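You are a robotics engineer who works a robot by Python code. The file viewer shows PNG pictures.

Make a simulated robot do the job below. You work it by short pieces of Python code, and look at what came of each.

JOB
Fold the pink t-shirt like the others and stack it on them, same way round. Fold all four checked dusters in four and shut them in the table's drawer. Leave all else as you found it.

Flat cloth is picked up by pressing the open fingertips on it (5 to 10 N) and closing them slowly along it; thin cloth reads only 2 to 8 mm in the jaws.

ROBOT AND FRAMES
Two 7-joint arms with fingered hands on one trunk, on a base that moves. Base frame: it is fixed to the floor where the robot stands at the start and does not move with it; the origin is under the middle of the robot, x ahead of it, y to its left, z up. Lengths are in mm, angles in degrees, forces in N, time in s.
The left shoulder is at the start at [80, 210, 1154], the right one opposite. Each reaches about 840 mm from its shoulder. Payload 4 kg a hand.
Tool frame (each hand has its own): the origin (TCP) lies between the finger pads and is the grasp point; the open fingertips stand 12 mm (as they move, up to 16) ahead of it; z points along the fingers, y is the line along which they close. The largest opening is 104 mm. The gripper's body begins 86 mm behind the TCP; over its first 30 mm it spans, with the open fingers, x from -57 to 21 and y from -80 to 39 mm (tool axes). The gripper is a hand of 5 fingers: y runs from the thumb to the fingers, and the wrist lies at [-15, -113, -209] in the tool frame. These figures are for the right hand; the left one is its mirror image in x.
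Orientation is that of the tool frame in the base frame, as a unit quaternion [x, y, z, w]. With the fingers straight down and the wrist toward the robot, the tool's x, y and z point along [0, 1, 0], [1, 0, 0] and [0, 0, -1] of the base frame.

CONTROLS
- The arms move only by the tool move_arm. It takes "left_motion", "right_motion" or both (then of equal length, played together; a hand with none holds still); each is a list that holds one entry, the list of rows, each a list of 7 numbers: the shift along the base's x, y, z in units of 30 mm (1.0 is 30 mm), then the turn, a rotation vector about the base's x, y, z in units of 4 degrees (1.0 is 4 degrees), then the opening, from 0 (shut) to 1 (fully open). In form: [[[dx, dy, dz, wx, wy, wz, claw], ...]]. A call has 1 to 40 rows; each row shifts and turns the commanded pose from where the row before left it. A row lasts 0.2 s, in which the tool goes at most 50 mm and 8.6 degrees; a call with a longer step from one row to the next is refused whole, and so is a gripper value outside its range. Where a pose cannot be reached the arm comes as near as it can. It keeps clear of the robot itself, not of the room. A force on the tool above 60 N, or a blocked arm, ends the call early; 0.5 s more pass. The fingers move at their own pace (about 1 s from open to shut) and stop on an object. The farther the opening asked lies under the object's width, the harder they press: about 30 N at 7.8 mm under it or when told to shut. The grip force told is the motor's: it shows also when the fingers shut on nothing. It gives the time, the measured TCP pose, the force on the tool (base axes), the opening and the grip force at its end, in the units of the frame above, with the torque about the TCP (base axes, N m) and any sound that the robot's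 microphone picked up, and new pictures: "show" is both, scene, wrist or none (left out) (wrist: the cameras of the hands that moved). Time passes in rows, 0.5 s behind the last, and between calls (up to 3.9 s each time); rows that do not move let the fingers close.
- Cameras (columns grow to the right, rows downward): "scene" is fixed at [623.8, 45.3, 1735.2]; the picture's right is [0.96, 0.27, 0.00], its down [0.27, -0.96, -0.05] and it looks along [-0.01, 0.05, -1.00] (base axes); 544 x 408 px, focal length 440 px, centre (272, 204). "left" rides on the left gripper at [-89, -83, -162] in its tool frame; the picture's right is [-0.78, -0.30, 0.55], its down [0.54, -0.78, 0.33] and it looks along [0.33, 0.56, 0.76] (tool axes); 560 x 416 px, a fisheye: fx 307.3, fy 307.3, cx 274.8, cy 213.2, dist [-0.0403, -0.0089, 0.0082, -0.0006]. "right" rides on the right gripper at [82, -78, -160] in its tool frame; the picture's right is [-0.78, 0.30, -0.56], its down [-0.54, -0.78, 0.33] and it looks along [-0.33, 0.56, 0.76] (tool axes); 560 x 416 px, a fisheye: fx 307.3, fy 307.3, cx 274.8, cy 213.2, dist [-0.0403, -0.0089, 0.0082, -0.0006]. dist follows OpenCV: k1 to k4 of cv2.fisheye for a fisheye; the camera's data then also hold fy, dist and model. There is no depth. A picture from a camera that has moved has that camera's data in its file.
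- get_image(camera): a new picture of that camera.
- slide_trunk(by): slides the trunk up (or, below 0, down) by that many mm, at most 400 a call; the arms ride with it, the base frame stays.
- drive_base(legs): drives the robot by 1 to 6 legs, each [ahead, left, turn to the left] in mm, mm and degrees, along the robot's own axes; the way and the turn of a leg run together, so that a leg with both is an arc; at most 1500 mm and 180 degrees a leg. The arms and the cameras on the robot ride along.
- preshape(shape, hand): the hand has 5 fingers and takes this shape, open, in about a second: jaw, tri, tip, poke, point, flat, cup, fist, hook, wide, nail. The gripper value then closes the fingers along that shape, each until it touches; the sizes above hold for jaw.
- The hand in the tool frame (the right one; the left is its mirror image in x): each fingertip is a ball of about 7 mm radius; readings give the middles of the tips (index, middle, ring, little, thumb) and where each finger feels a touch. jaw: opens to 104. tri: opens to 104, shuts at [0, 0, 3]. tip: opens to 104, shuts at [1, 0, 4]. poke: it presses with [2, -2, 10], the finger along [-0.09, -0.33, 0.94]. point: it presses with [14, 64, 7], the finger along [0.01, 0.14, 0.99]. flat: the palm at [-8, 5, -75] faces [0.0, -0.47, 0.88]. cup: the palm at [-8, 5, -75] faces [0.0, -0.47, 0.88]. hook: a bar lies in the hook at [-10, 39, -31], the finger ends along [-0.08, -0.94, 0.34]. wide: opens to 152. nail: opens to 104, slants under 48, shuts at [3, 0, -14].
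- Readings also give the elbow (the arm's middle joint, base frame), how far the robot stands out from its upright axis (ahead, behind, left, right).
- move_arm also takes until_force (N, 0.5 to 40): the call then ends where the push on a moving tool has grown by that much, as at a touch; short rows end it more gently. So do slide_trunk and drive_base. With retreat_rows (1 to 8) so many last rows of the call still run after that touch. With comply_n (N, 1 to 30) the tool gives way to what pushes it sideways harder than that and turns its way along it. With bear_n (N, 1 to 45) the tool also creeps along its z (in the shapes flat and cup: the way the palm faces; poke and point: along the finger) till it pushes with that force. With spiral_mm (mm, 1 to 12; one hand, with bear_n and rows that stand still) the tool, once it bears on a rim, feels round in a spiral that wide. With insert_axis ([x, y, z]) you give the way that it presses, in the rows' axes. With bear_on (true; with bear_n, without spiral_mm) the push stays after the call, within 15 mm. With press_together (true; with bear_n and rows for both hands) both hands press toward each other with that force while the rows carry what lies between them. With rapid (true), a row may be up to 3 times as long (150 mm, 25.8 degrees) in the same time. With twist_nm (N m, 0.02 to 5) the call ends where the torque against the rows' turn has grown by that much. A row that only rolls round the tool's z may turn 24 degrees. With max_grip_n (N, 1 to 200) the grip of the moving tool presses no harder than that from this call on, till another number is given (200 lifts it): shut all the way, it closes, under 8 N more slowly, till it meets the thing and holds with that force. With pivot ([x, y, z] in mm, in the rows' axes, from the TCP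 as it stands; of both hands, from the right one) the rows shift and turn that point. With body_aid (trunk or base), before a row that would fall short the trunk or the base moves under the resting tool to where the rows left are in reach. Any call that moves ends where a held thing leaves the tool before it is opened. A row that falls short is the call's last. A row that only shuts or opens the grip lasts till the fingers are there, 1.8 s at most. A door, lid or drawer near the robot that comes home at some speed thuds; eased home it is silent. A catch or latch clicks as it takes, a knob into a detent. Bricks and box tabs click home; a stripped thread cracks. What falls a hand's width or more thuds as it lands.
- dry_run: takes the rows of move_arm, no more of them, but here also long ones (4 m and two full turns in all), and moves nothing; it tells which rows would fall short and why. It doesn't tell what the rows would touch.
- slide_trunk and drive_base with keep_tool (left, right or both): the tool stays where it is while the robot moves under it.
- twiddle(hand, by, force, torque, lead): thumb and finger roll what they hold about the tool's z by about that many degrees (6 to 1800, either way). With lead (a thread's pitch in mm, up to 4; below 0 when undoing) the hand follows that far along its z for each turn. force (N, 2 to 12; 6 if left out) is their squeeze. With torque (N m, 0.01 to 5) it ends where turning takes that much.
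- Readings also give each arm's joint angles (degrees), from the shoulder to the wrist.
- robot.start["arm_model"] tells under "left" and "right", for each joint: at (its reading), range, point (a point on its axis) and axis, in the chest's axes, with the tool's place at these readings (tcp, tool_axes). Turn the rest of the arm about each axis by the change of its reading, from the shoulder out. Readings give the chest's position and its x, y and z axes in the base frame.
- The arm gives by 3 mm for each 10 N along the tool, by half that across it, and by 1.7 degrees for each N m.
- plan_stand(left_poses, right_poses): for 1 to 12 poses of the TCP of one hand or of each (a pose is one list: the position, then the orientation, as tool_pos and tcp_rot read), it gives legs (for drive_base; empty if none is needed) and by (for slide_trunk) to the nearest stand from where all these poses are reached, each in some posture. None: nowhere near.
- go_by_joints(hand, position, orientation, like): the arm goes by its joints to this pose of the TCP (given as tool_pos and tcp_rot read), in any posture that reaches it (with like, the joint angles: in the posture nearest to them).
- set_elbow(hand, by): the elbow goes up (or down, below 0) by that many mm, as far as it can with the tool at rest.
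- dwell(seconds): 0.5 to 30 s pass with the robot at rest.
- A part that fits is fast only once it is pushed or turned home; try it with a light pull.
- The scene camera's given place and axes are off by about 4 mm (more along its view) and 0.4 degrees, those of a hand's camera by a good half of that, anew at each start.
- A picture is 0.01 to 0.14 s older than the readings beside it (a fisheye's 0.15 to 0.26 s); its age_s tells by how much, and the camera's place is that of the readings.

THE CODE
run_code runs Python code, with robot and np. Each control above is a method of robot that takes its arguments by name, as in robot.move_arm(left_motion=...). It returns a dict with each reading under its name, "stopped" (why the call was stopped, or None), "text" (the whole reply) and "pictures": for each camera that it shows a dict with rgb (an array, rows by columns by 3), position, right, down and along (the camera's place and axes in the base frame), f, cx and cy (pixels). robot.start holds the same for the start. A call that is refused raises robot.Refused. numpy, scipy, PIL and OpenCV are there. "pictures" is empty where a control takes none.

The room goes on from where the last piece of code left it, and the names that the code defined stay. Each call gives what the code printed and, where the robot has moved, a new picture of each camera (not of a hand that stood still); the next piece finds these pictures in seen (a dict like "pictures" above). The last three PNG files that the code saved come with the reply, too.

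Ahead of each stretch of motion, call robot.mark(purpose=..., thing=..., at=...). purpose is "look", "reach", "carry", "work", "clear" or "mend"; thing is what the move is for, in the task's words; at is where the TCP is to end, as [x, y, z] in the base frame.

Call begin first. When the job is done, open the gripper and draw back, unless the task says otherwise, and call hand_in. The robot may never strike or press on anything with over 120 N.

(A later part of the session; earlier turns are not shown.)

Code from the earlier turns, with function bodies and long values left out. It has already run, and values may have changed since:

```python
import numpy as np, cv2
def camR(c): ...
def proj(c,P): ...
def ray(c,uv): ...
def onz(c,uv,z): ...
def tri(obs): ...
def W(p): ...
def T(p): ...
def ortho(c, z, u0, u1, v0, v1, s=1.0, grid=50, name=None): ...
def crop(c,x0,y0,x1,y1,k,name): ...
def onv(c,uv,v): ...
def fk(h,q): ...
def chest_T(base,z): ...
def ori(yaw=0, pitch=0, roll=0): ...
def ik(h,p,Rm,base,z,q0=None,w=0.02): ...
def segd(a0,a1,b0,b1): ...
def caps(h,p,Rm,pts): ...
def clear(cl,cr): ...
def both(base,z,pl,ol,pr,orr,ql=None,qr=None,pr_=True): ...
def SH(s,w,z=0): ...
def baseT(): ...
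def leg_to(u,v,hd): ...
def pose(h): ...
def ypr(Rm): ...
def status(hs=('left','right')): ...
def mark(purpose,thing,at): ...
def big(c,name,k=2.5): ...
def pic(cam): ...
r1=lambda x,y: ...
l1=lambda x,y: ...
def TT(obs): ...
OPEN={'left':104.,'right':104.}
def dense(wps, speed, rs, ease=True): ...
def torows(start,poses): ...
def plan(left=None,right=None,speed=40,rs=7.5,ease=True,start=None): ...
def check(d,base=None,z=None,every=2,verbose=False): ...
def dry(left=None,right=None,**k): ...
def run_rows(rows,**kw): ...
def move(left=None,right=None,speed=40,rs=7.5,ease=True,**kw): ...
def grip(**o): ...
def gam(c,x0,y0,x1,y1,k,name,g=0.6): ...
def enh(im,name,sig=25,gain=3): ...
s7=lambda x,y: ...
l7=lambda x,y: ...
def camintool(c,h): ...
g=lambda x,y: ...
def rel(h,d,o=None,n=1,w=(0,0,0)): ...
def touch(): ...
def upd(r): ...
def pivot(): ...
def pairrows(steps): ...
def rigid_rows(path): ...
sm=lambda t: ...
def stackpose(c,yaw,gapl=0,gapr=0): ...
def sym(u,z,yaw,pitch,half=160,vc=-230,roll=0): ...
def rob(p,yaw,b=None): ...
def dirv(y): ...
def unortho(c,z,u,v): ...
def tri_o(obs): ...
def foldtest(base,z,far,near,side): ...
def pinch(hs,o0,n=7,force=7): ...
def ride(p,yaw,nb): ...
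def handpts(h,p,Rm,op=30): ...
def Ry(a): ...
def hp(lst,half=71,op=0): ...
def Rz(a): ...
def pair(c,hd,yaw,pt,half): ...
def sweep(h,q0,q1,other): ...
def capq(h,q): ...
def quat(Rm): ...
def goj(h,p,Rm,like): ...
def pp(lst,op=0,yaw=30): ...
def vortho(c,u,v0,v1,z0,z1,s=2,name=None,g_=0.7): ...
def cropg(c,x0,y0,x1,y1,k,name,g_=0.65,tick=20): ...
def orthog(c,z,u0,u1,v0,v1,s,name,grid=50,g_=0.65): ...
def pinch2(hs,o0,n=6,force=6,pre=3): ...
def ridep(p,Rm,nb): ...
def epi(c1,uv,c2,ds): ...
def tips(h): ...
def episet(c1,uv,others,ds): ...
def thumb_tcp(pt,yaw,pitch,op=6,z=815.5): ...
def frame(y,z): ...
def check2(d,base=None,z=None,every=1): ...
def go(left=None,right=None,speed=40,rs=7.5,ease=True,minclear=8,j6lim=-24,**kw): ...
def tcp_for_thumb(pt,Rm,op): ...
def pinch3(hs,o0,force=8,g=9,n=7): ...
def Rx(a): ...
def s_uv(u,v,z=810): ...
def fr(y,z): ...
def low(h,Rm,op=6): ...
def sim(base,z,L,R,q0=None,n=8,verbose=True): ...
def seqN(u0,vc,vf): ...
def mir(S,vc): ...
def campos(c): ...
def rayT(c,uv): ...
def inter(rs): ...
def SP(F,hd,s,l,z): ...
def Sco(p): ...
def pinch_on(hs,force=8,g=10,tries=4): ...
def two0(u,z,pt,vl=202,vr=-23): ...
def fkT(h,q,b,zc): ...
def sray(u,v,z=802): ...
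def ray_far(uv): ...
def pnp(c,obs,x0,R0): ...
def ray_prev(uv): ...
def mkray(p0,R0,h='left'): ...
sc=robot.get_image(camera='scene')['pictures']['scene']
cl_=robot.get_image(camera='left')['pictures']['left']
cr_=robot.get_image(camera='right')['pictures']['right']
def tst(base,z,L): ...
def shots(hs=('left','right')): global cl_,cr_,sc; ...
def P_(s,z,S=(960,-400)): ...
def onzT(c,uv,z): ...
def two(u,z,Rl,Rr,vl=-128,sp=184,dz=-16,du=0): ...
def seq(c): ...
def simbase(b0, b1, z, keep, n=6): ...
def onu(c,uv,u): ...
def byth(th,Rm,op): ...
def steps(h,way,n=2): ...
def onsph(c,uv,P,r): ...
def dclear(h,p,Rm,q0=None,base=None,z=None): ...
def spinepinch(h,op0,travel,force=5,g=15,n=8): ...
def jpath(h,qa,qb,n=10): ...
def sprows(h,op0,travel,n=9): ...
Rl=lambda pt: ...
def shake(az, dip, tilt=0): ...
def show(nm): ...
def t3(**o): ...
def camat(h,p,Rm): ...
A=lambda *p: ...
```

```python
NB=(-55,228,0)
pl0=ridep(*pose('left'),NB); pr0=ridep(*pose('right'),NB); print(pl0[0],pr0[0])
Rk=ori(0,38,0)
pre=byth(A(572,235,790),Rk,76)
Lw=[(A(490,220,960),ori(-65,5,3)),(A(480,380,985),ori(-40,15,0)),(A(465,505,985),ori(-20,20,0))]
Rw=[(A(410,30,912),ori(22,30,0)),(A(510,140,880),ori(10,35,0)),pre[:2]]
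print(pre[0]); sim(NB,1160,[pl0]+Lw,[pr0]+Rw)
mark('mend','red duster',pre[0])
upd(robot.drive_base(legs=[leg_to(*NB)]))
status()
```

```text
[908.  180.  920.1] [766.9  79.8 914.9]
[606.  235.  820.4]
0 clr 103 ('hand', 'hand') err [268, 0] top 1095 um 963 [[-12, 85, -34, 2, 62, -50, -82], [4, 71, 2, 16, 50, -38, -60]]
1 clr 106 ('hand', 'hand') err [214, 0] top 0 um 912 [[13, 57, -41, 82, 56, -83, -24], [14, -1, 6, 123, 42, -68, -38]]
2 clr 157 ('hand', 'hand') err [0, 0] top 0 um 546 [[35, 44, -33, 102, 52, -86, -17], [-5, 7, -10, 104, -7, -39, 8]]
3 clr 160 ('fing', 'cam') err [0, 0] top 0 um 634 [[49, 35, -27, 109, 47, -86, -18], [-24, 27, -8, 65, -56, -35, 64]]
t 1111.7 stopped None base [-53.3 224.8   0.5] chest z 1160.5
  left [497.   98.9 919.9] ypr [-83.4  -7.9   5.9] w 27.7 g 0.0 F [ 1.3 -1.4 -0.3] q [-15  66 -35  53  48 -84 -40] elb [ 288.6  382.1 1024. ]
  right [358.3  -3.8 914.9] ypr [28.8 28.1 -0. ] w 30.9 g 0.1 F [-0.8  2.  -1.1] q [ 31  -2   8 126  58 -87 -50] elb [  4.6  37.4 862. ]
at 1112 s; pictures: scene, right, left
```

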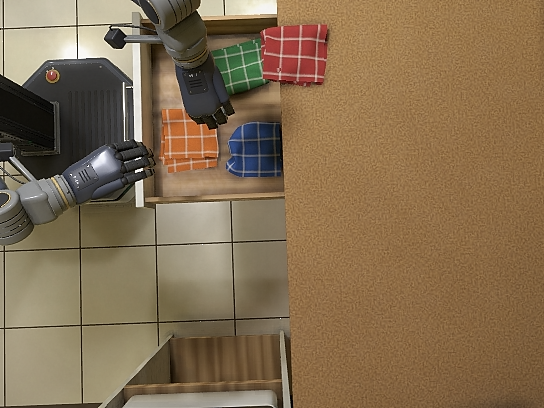

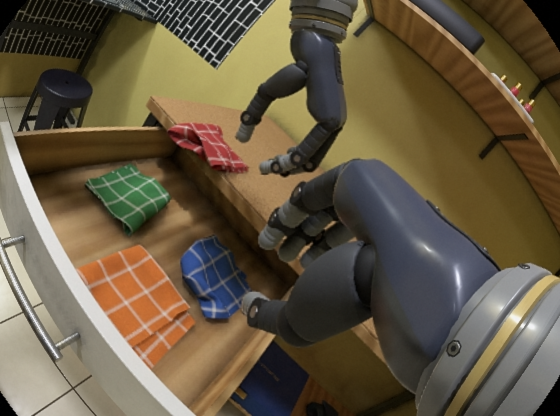

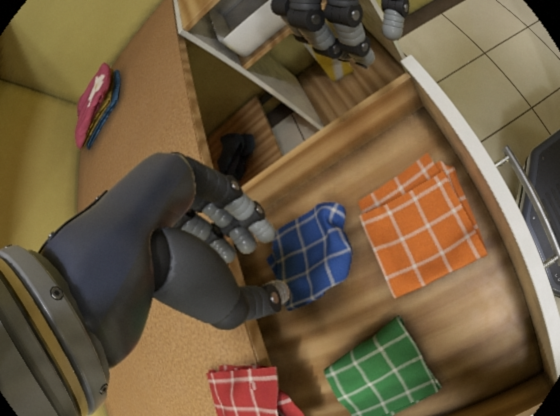

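```python
Lw=[(A(492,230,960),ori(-70,5,3),30),(A(485,390,985),ori(-55,14,0),30),(A(480,500,985),ori(-48,20,0),30)]
Rw=[(A(410,35,912),ori(22,30,0),40),(A(515,150,880),ori(10,35,0),60),pre]
mark('reach','red duster',pre[0])
ok=go(left=Lw,right=Rw,speed=35,rs=7)
status(); shots()
orthog(sc,815,560,820,120,350,4,'a.png')
cropg(cr_,130,130,370,370,4,'b.png',tick=20)
```

```text
rows 14 clear (110, ('hand', 'hand'), 0) j6max {'left': -85, 'right': -37} err 0 shelf top 0 umax 634 vmin -160 zlow 1000000000 {'left': [36, 44, -9, 87, 62, -100, -47], 'right': [-19, 27, -17, 65, -55, -38, 67]}
  >> left joints allow a turn about the tool's z of: [140.0, -110.0] | right joints allow a turn about the tool's z of: [120.0, -190.0] | stops so far: 1
t 1115.7 stopped None base [-53.3 224.8   0.5] chest z 1160.0
  left [480.3 499.4 985. ] ypr [-48.1  20.   -0.1] w 29.7 g 0.0 F [ 2.2 -0.6 -0.5] q [  36   43   -9   90   63 -100  -46] elb [178.2 555.1 928. ]
  right [605.1 235.7 819.5] ypr [ 0.3 37.9 -0.4] w 73.2 g 0.1 F [-1.2  3.5 -2. ] q [-17  26 -19  68 -54 -39  65] elb [141.2  47.1 882. ]
at 1116 s; pictures: scene, right, left, r.png, a.png, b.png
```

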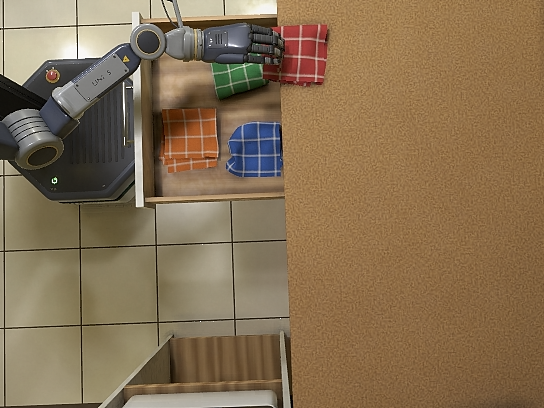

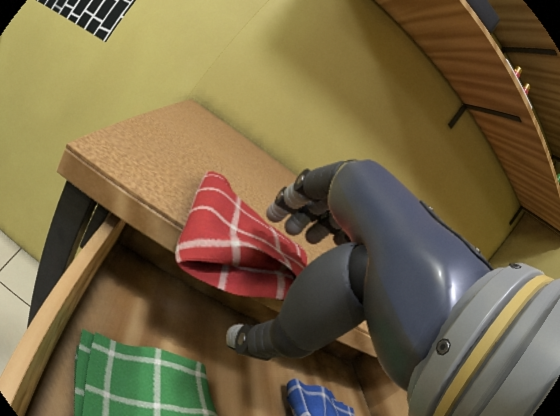

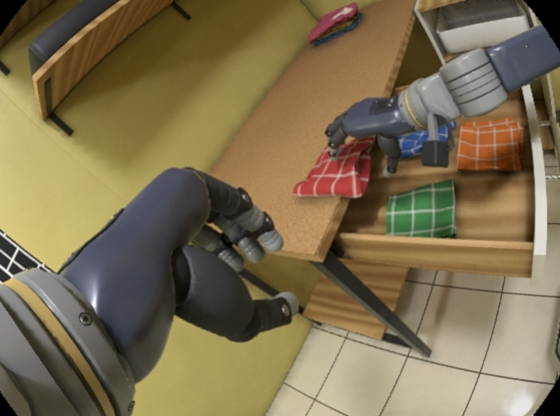

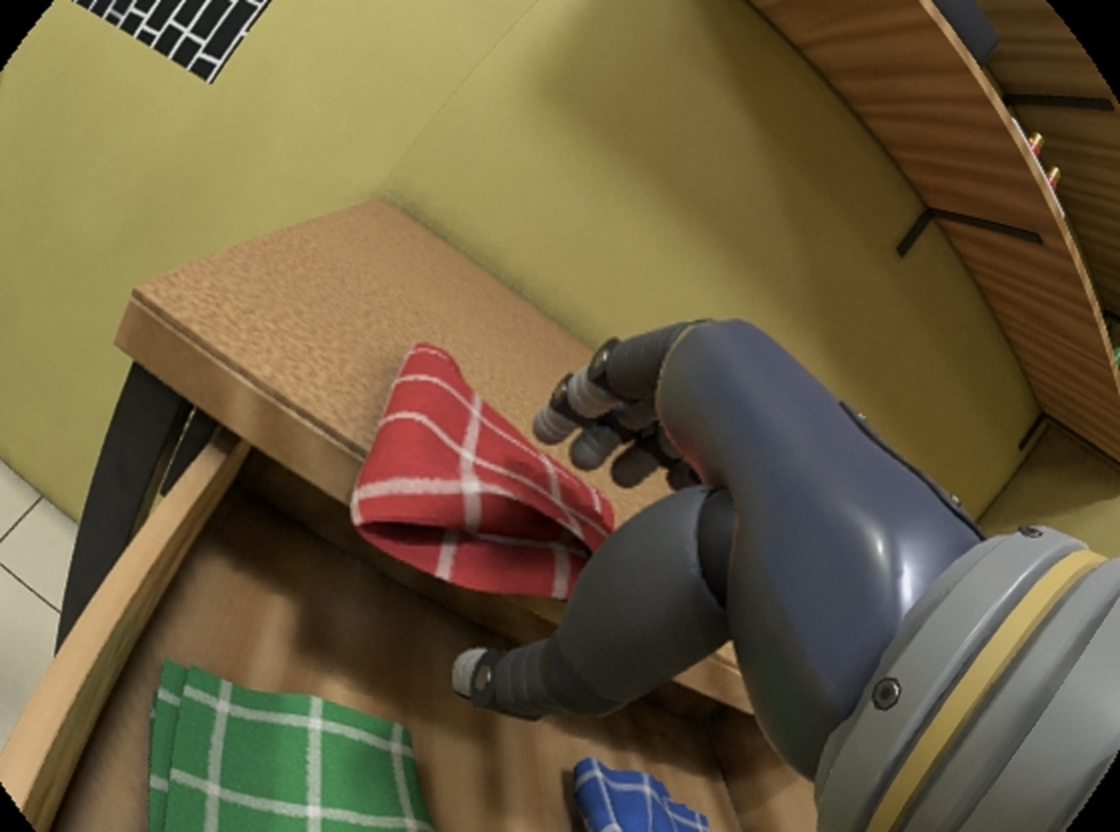

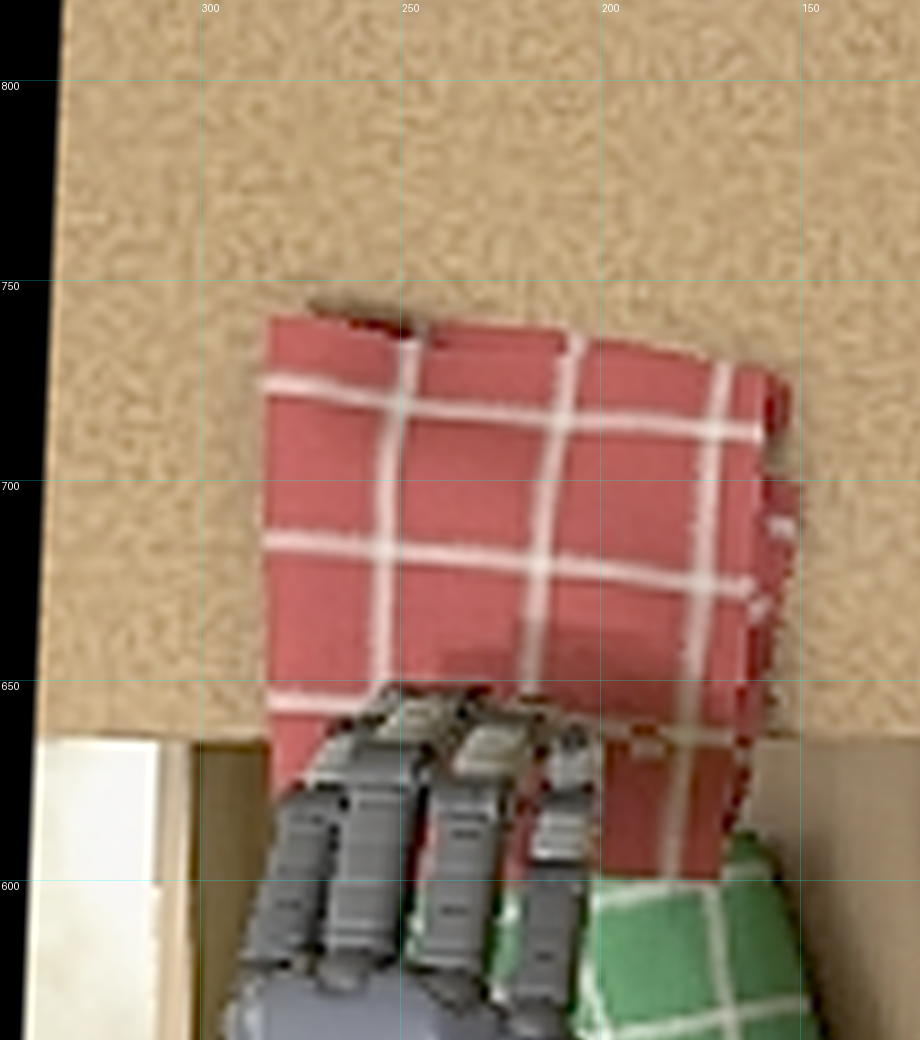

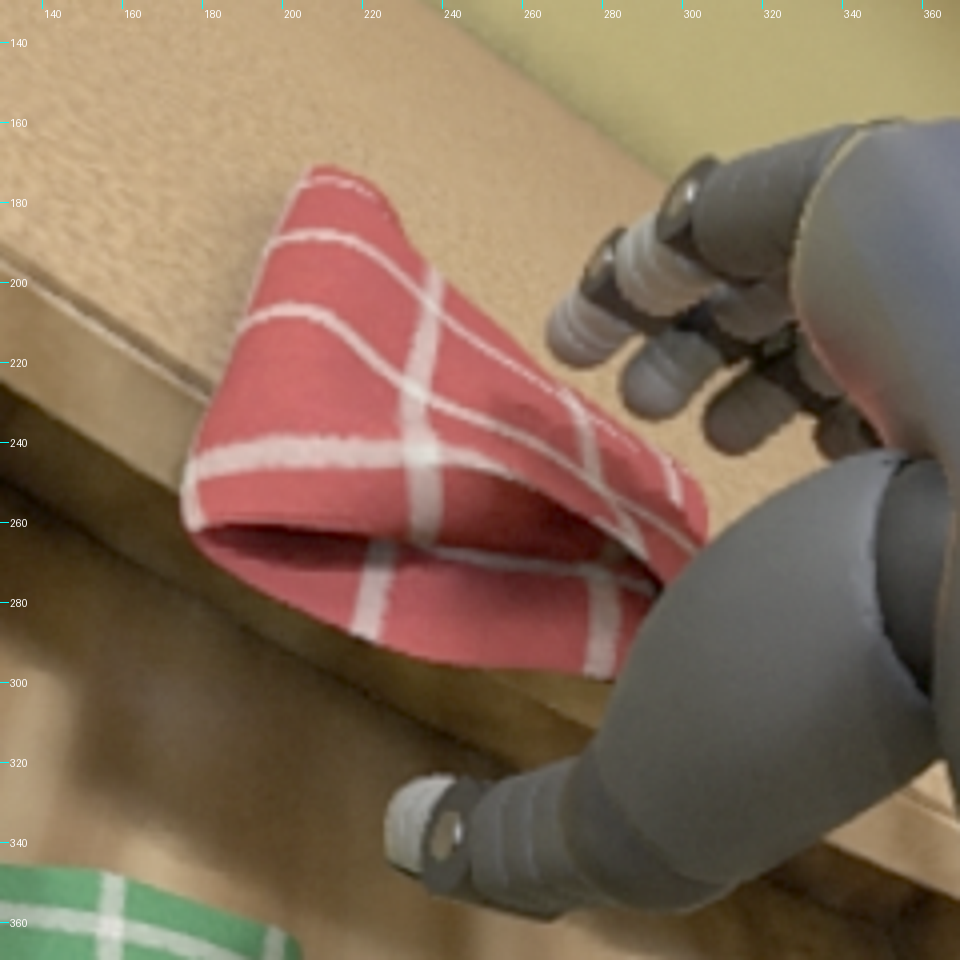

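```python
print([np.round(onu(cr_,uv,600)) for uv in ((221,289),(250,296),(279,299),(235,243),(288,266))])
S1=[byth(A(594,233,772),Rk,88),byth(A(616,233,767),Rk,96)]
S2=[byth(A(620,233,780),Rk,76),byth(A(621,233,794),Rk,52),byth(A(622,233,806),Rk,28),byth(A(622,233,812),Rk,10)]
mark('reach','red duster',S2[-1][0])
rows=steps('right',S1+S2,2)+[[0,0,0,0,0,0,0]]*3
upd(robot.move_arm(right_motion=[rows],max_grip_n=17,show='none')); OPEN['right']=0
status(['right']); shots()
cropg(cr_,130,130,370,370,4,'b.png',tick=20)
```

```text
[array([600., 255., 793.]), array([600., 236., 799.]), array([600., 219., 808.]), array([600., 267., 826.]), array([600., 232., 832.])]
t 1119.6 stopped None base [-53.3 224.8   0.5] chest z 1160.0
  right [630.4 232.2 822.5] ypr [ 0.3 37.9 -0.4] w 4.9 g 16.7 F [-0.   2.8 -0.9] q [-17  30 -18  63 -53 -36  65] elb [159.4  51.7 891. ]
at 1120 s; pictures: scene, right, l.png, r.png, b.png
```

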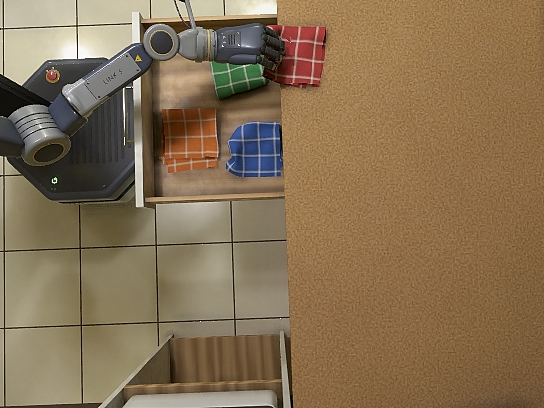

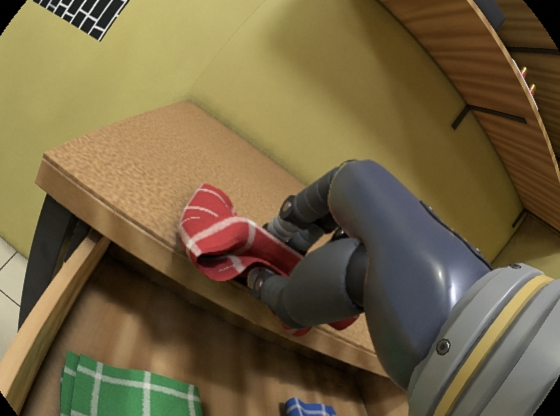

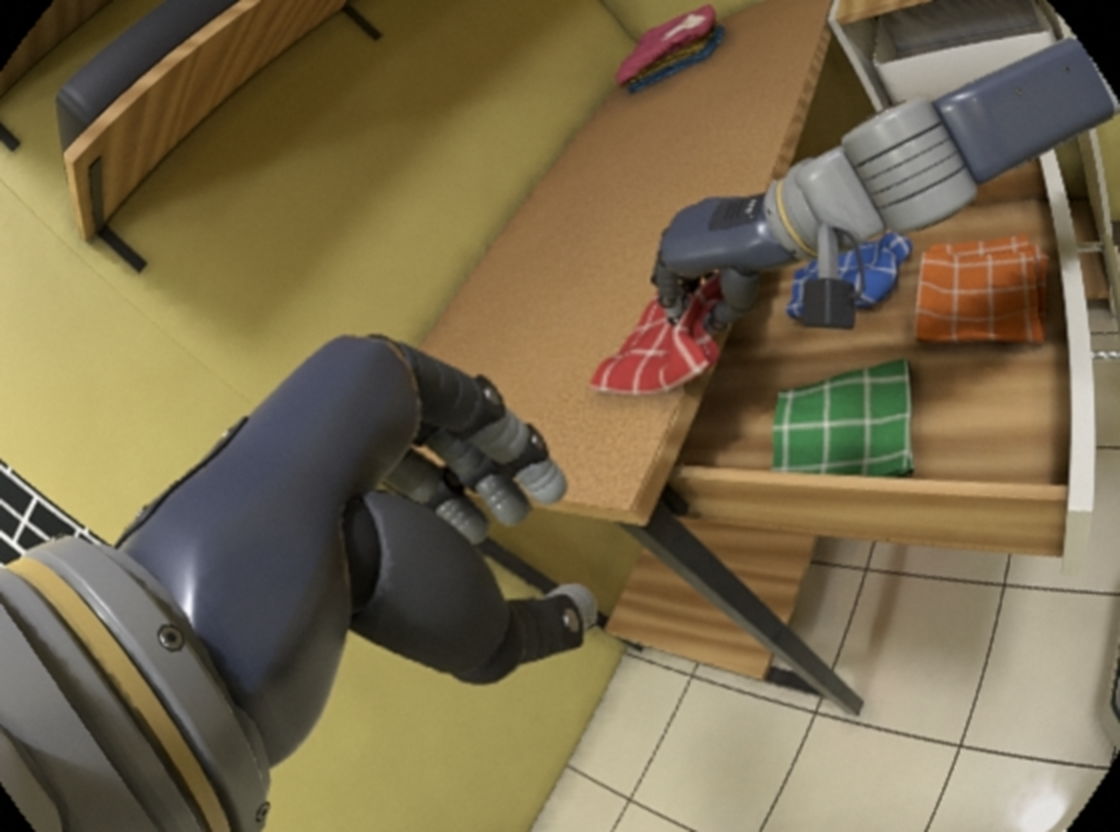

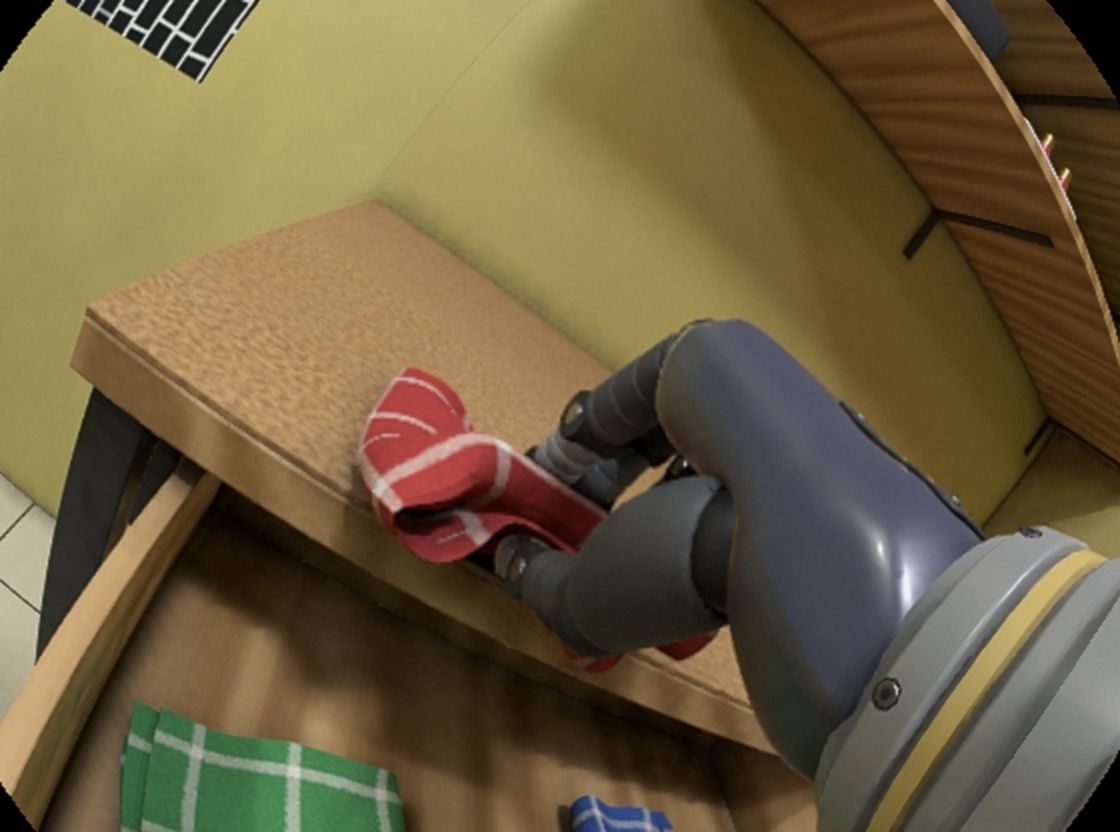

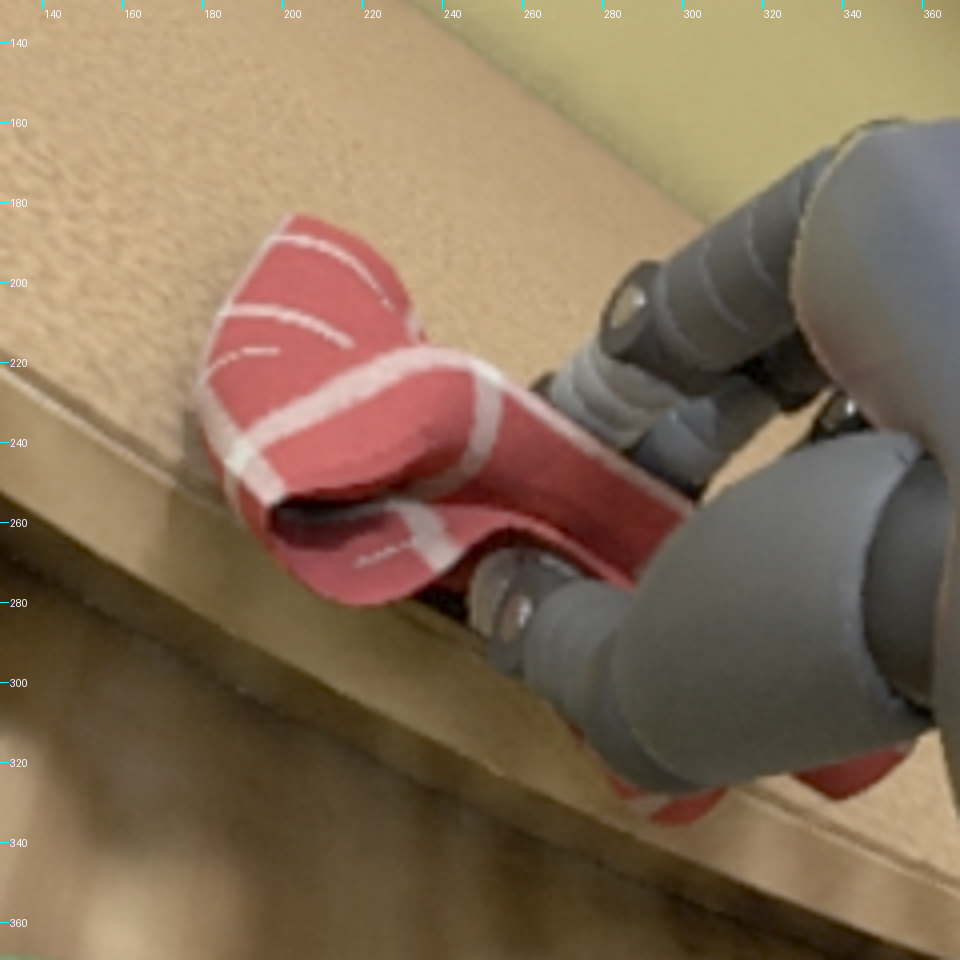

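```python
mark('carry','red duster',(392,186,712))
ok=go(right=[(A(645,232,865),ori(0,34,0),0),(A(662,232,915),ori(4,30,0),0),(A(655,232,960),ori(12,28,0),0)],speed=22,rs=6)
status(['right']); shots()
cropg(cr_,130,170,390,416,4,'a.png',tick=20)
cropg(cl_,230,50,400,220,6,'b.png',tick=20)
```

```text
rows 8 clear (141, ('fing', 'cam'), 2) j6max {'right': -37} err 0 shelf top 0 umax 690 vmin -47 zlow 842 {'right': [-10, 48, -18, 69, -4, -53, 19]}
  >> right joints allow a turn about the tool's z of: [100.0, -100.0] | stops so far: 1
t 1121.9 stopped None base [-53.3 224.8   0.5] chest z 1160.0
  right [655.  232.7 960.3] ypr [12.  28.2 -0.1] w 1.4 g 17.3 F [ 0.7  1.9 -1.4] q [-10  47 -17  72  -5 -54  18] elb [233.5  50.  941. ]
at 1122 s; pictures: scene, right, r.png, a.png, b.png
```

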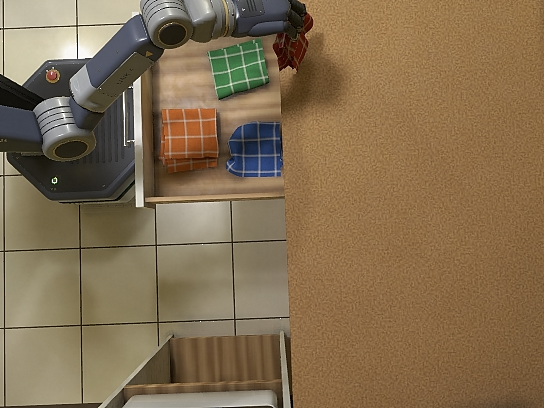

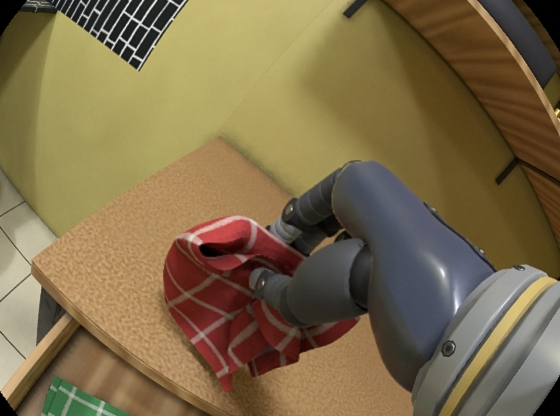

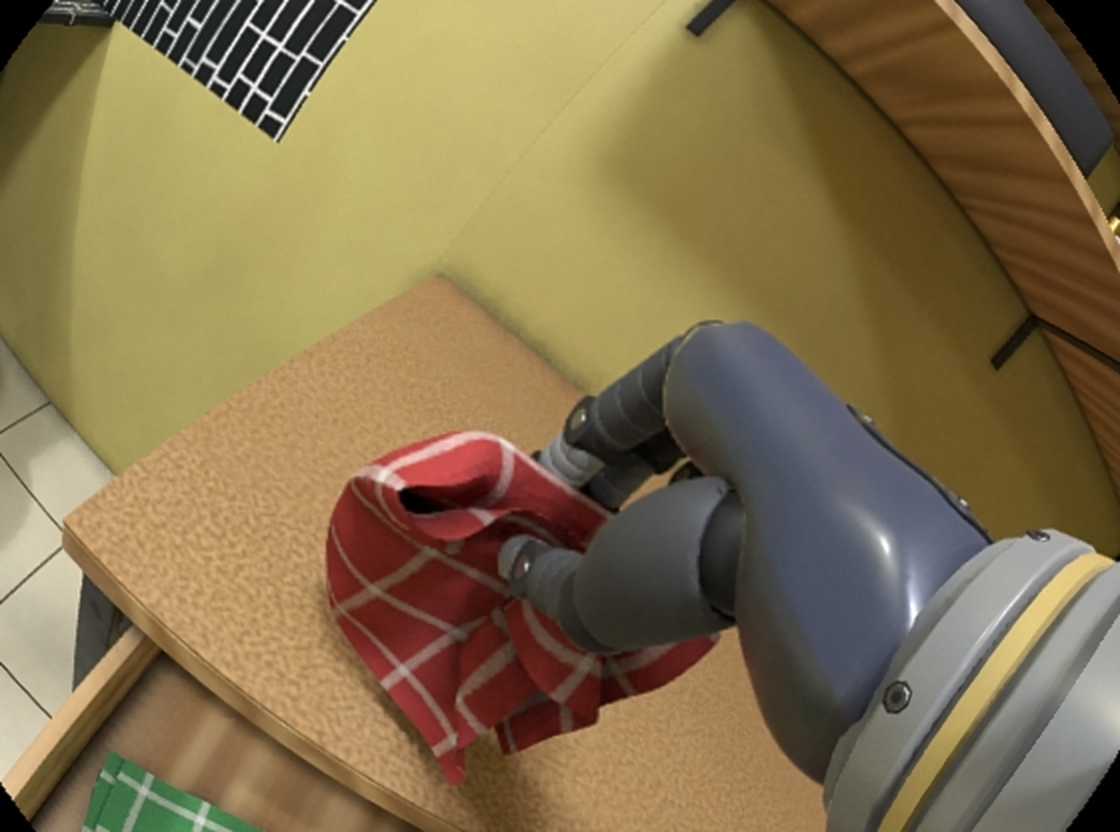

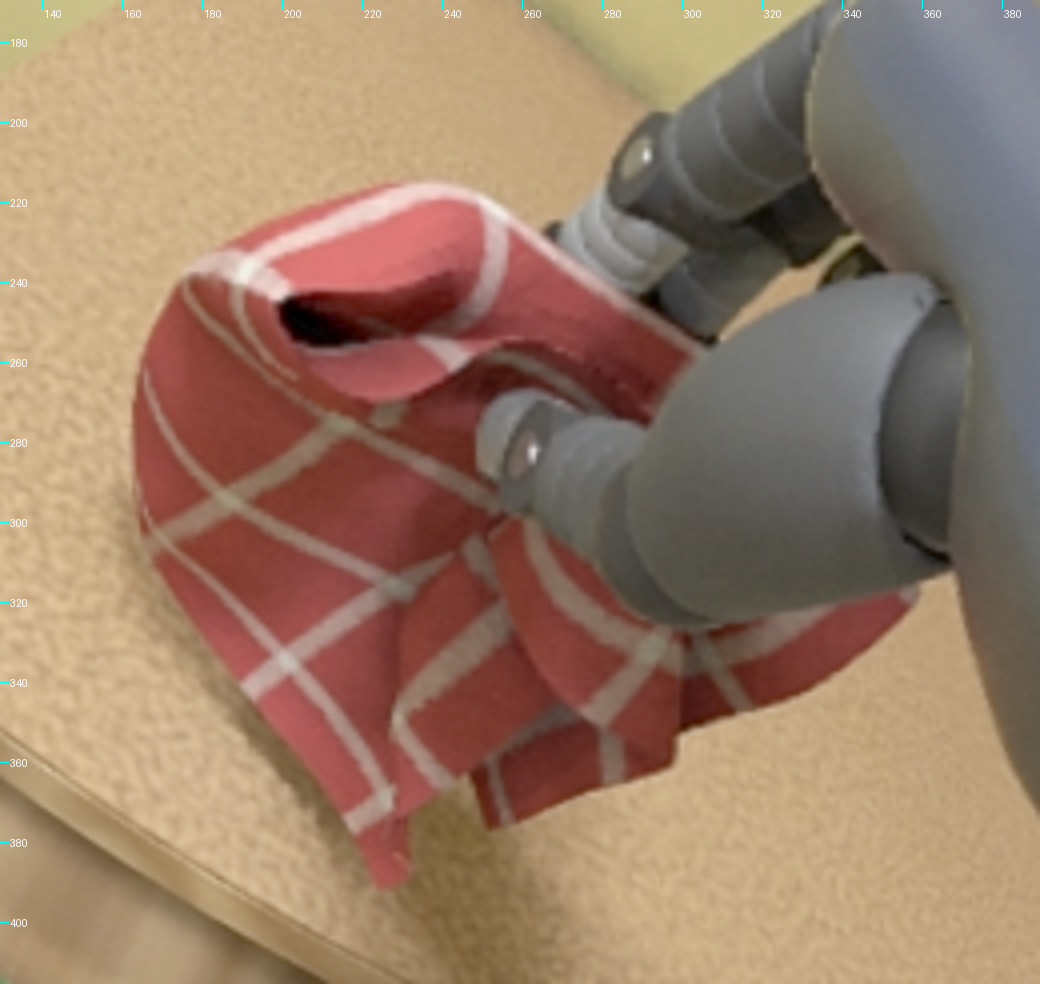

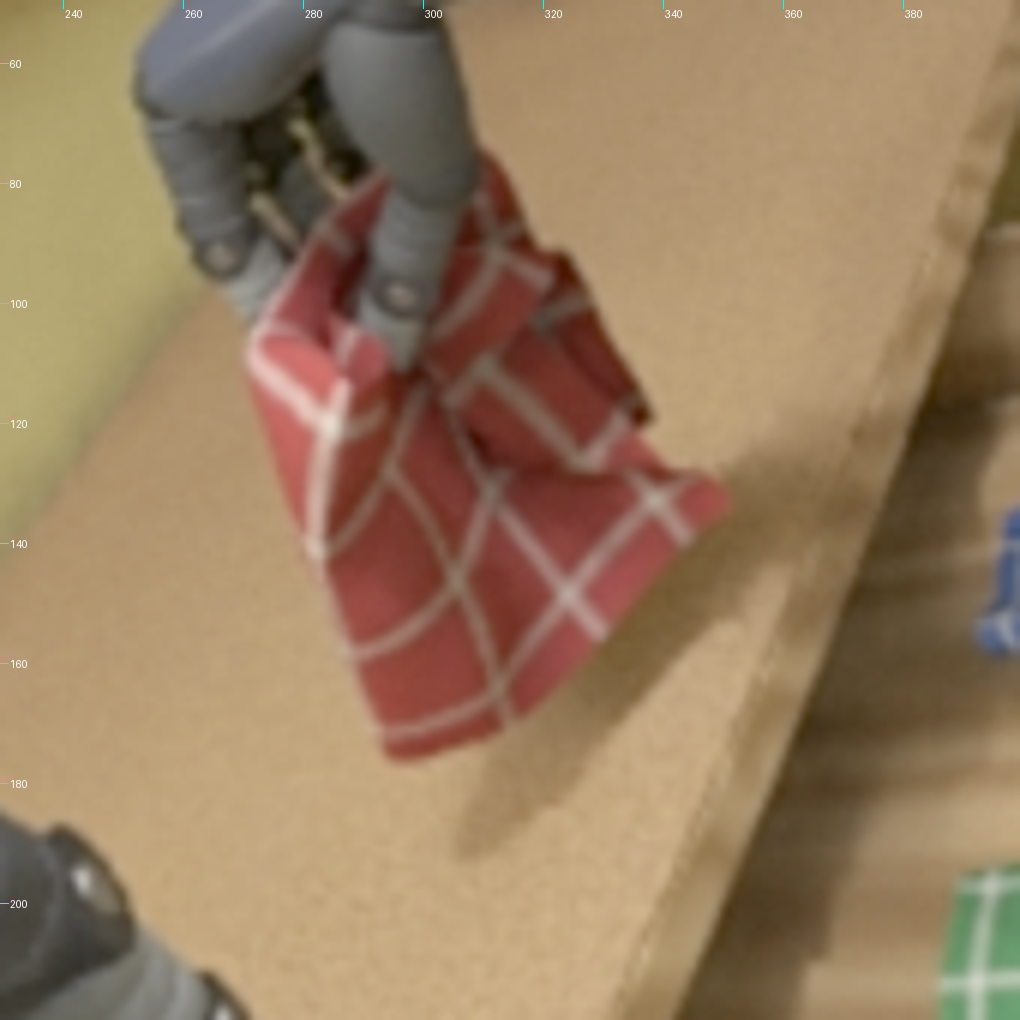

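```python
p0,R0=pose('right')
for nm,r_,l_ in (('low corner',(228,390),(351,132)),('spine bottom',(166,308),(295,175)),('top-half corner',(252,376),(338,119)),('spine top',(190,237),(284,121)),('low fold end',(280,350),(321,96)),('top fold end',(358,318),(311,75)),('t2 hem',(191,342),(329,155))):
    P,e=t3(r=r_,l=l_); print(nm,P,e,'rel yaw frame',np.round(Rz(-12)@(P-p0)))
cropg(sc,260,0,330,90,10,'a.png',tick=10)
```

```text
low corner [633.3 182.2 844.5] [2.2, 2.2] rel yaw frame [ -32.  -45. -116.]
spine bottom [692.2 273.7 845.3] [16.5, 16.5] rel yaw frame [  45.   32. -115.]
top-half corner [639.  181.3 876.8] [0.6, 0.6] rel yaw frame [-26. -47. -83.]
spine top [627.2 286.3 964. ] [0.2, 0.2] rel yaw frame [-16.  58.   4.]
low fold end [621.  201.4 939.4] [0.6, 0.6] rel yaw frame [-40. -24. -21.]
top fold end [645.5 166.4 969.8] [7.5, 7.5] rel yaw frame [-23. -63.  10.]
t2 hem [661.2 230.5 841.5] [0.3, 0.3] rel yaw frame [   6.   -3. -119.]
at 1122 s; pictures: a.png
```

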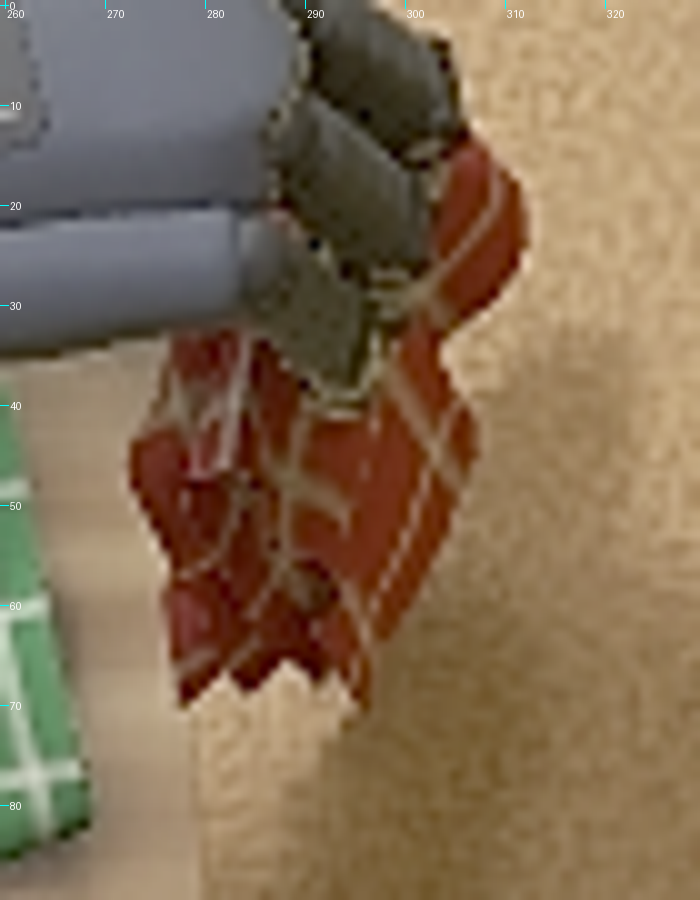

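```python
Rw=[(A(560,250,958),ori(42,32,0),0),(A(450,285,925),ori(80,35,0),0),(A(396,306,860),ori(104,37,0),0),(A(394,310,826),ori(106,37,0),0)]
lay=[(A(394,308,806),ori(106,37,0),0),(A(394,272,791),ori(103,36,0),0),(A(394,238,768),ori(99,34,0),0),(A(394,206,738),ori(95,31,0),0),(A(394,183,712),ori(93,28,0),0)]
pl=pose('left')
o=sim(baseT(),1160,[pl]*9,[w[:2] for w in Rw+lay])
q=o['right']
for p,Rm,_ in (Rw+lay)[::-1][:6]:
    r_=dclear('right',p,Rm,q0=np.array(q)); q=r_[1]; print(p,r_[0])
mark('carry','red duster',lay[-1][0])
ok=go(right=Rw,speed=26,rs=7)
status(['right']); shots()
orthog(sc,700,300,660,100,380,3,'a.png')
```

```text
0 clr 214 ('hand', 'hand') err [0, 0] top 0 um 598 [[36, 44, -9, 87, 63, -100, -47], [1, 36, -19, 87, 37, -55, -22]]
1 clr 175 ('fing', 'fing') err [0, 0] top 0 um 586 [[36, 44, -9, 87, 63, -100, -47], [6, 33, -20, 82, 74, -75, -59]]
2 clr 170 ('fing', 'hand') err [0, 0] top 0 um 529 [[36, 44, -9, 87, 63, -100, -47], [2, 35, -22, 64, 86, -88, -82]]
3 clr 171 ('fing', 'hand') err [0, 0] top 0 um 529 [[36, 44, -9, 87, 63, -100, -47], [1, 35, -22, 56, 87, -88, -89]]
4 clr 180 ('fing', 'hand') err [0, 0] top 0 um 529 [[36, 44, -9, 87, 63, -100, -47], [0, 35, -22, 53, 87, -87, -93]]
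5 clr 194 ('fing', 'hand') err [0, 0] top 0 um 529 [[36, 44, -9, 87, 63, -100, -47], [6, 31, -22, 56, 84, -89, -94]]
6 clr 232 ('fing', 'hand') err [0, 0] top 0 um 529 [[36, 44, -9, 87, 63, -100, -47], [11, 28, -22, 59, 81, -89, -95]]
7 clr 272 ('fing', 'hand') err [0, 0] top 0 um 529 [[36, 44, -9, 87, 63, -100, -47], [15, 24, -21, 59, 77, -88, -98]]
8 clr 296 ('up', 'up') err [0, 0] top 0 um 529 [[36, 44, -9, 87, 63, -100, -47], [18, 23, -21, 58, 73, -88, -100]]
[394. 183. 712.] {'front': (24, 'cam'), 'Lwall': (124, 'fing'), 'Rwall': (47, 'fore'), 'table': (169, 'fore')}
[394. 206. 738.] {'front': (39, 'hand'), 'Lwall': (100, 'fing'), 'Rwall': (69, 'fore'), 'table': (166, 'fore')}
[394. 238. 768.] {'front': (43, 'fing'), 'Lwall': (68, 'fing'), 'Rwall': (93, 'fore'), 'table': (158, 'fore')}
[394. 272. 791.] {'front': (46, 'fing'), 'Lwall': (42, 'fing'), 'Rwall': (113, 'fore'), 'table': (151, 'fore')}
[394. 308. 806.] {'front': (52, 'fing'), 'Lwall': (27, 'fing'), 'Rwall': (131, 'fore'), 'table': (146, 'fore')}
[394. 310. 826.] {'front': (63, 'fing'), 'Lwall': (45, 'fing'), 'Rwall': (136, 'fore'), 'table': (158, 'fore')}
rows 16 clear (170, ('fing', 'hand'), 12) j6max {'right': -52} err 0 shelf top 0 umax 673 vmin -73 zlow 972 {'right': [2, 36, -25, 56, 88, -87, -89]}
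  >> right joints allow a turn about the tool's z of: [240.0, -90.0] | stops so far: 1
t 1126.8 stopped None base [-53.3 224.8   0.5] chest z 1161.2
  right [394.1 310.4 826.2] ypr [105.6  37.1   0.4] w 1.3 g 17.5 F [-0.9  1.1  0.6] q [  4  35 -27  59  89 -87 -88] elb [185.    0.5 904. ]
at 1127 s; pictures: scene, right, l.png, r.png, a.png
```

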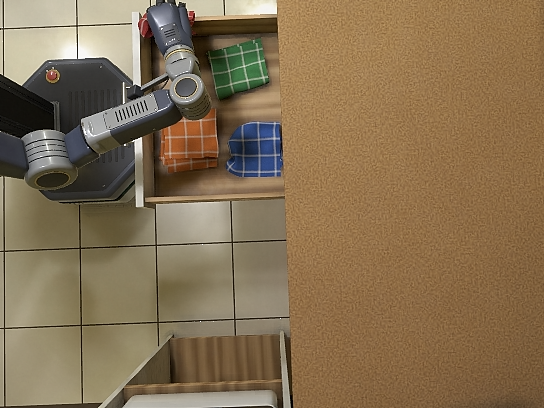

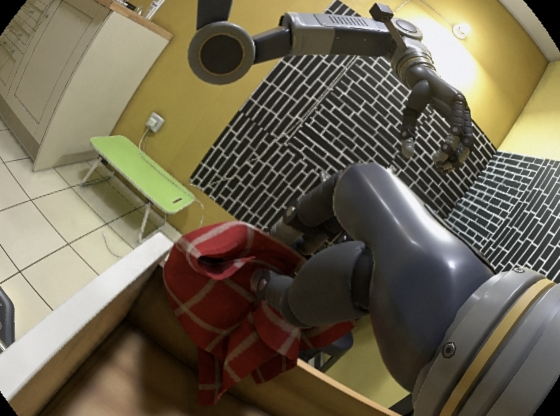

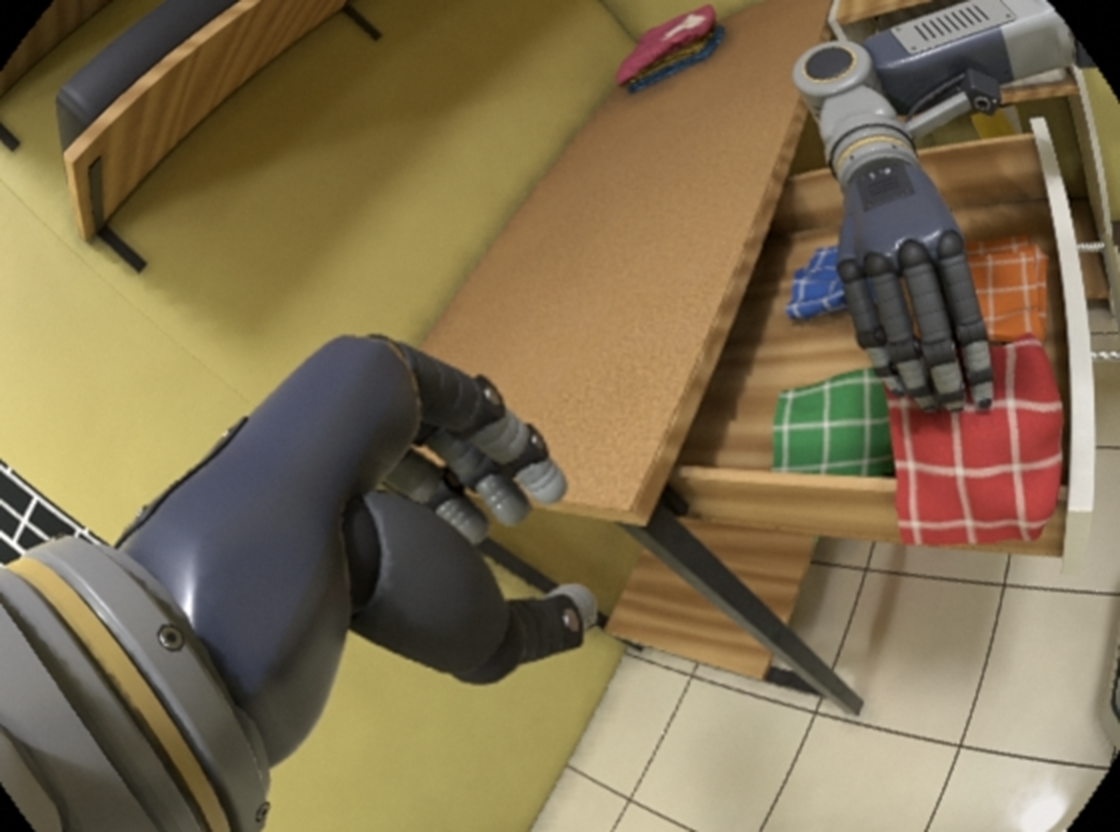

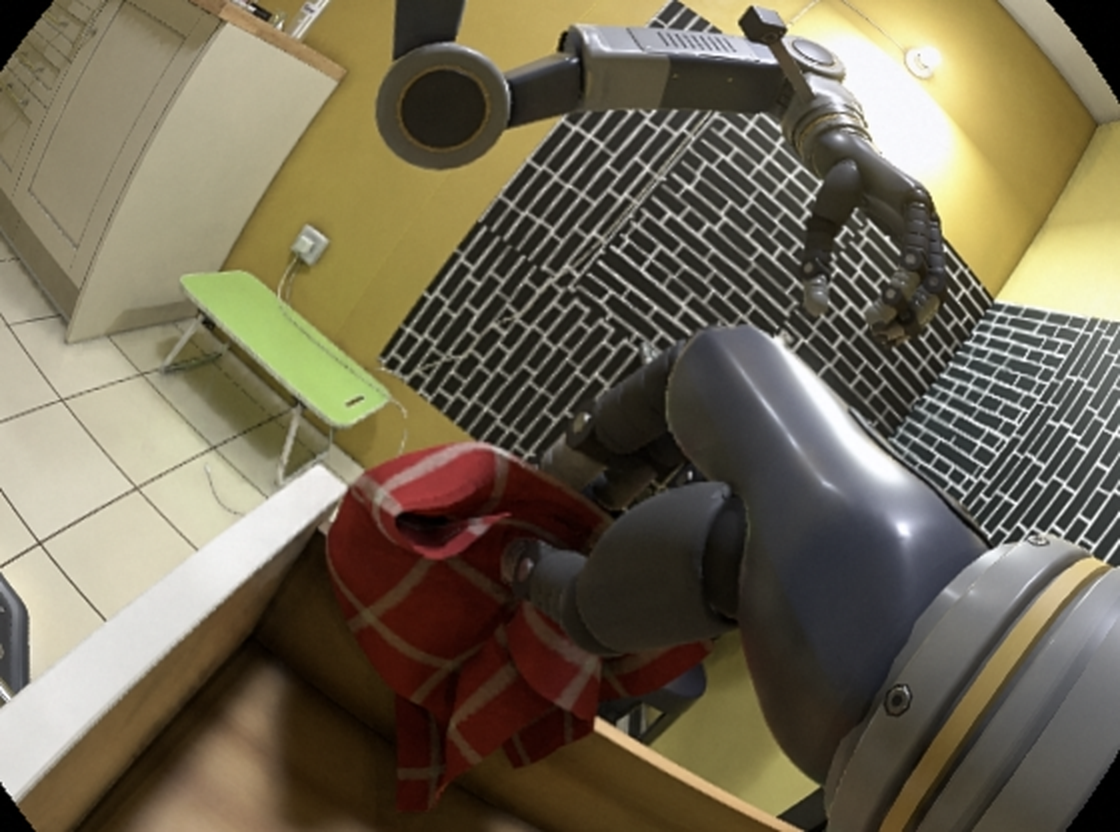

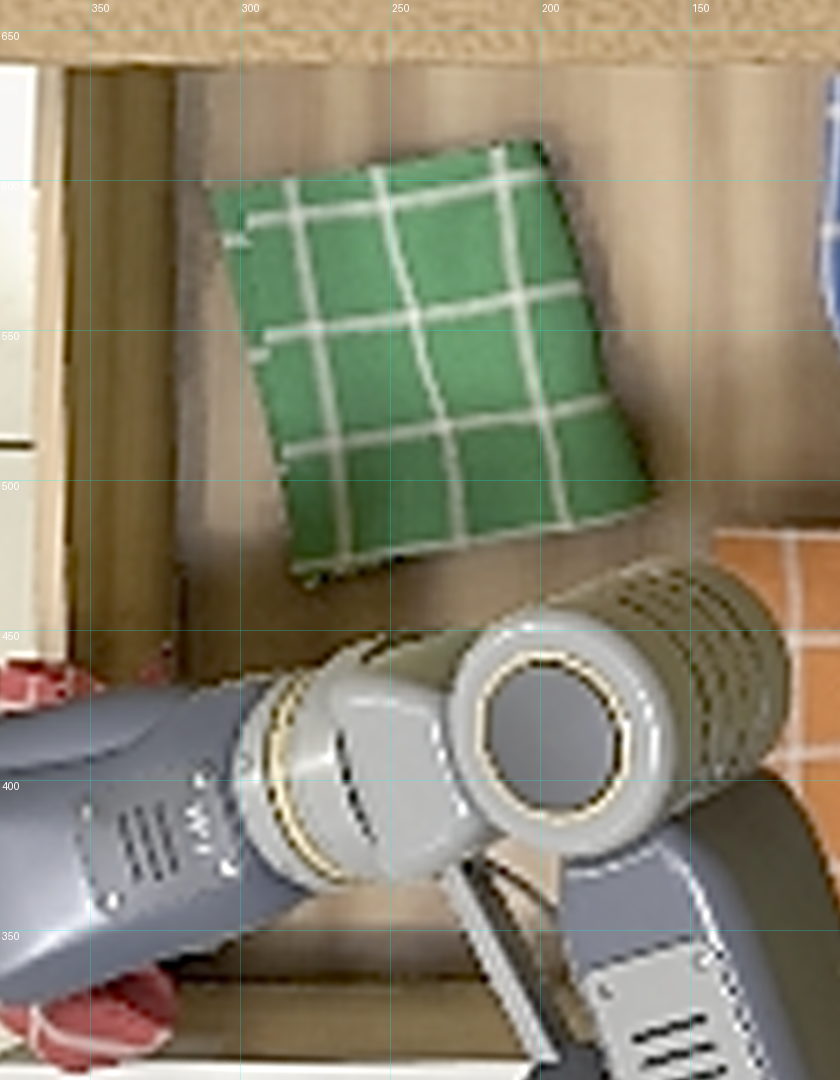

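```python
cropg(cl_,430,155,560,290,7,'a.png',tick=10)
cropg(cr_,140,210,370,416,5,'b.png',tick=20)
for uv in ((452,272),(480,272),(510,272),(524,258)):
    print([np.round(o+d*(v-o[1])/d[1]) for v in (335,352,365) for o,d in (rayT(cl_,uv),)])
print('wall top outer',onzT(cl_,(440,247),757),'inner',onzT(cl_,(440,238),757))
```

```text
[array([467., 335., 657.]), array([455., 352., 695.]), array([446., 365., 724.])]
[array([415., 335., 667.]), array([408., 352., 704.]), array([402., 365., 732.])]
[array([363., 335., 675.]), array([360., 352., 711.]), array([357., 365., 739.])]
[array([340., 335., 721.]), array([339., 352., 753.]), array([338., 365., 778.])]
wall top outer [462.3 345.5 757. ] inner [465.7 331.5 757. ]
at 1127 s; pictures: a.png, b.png
```

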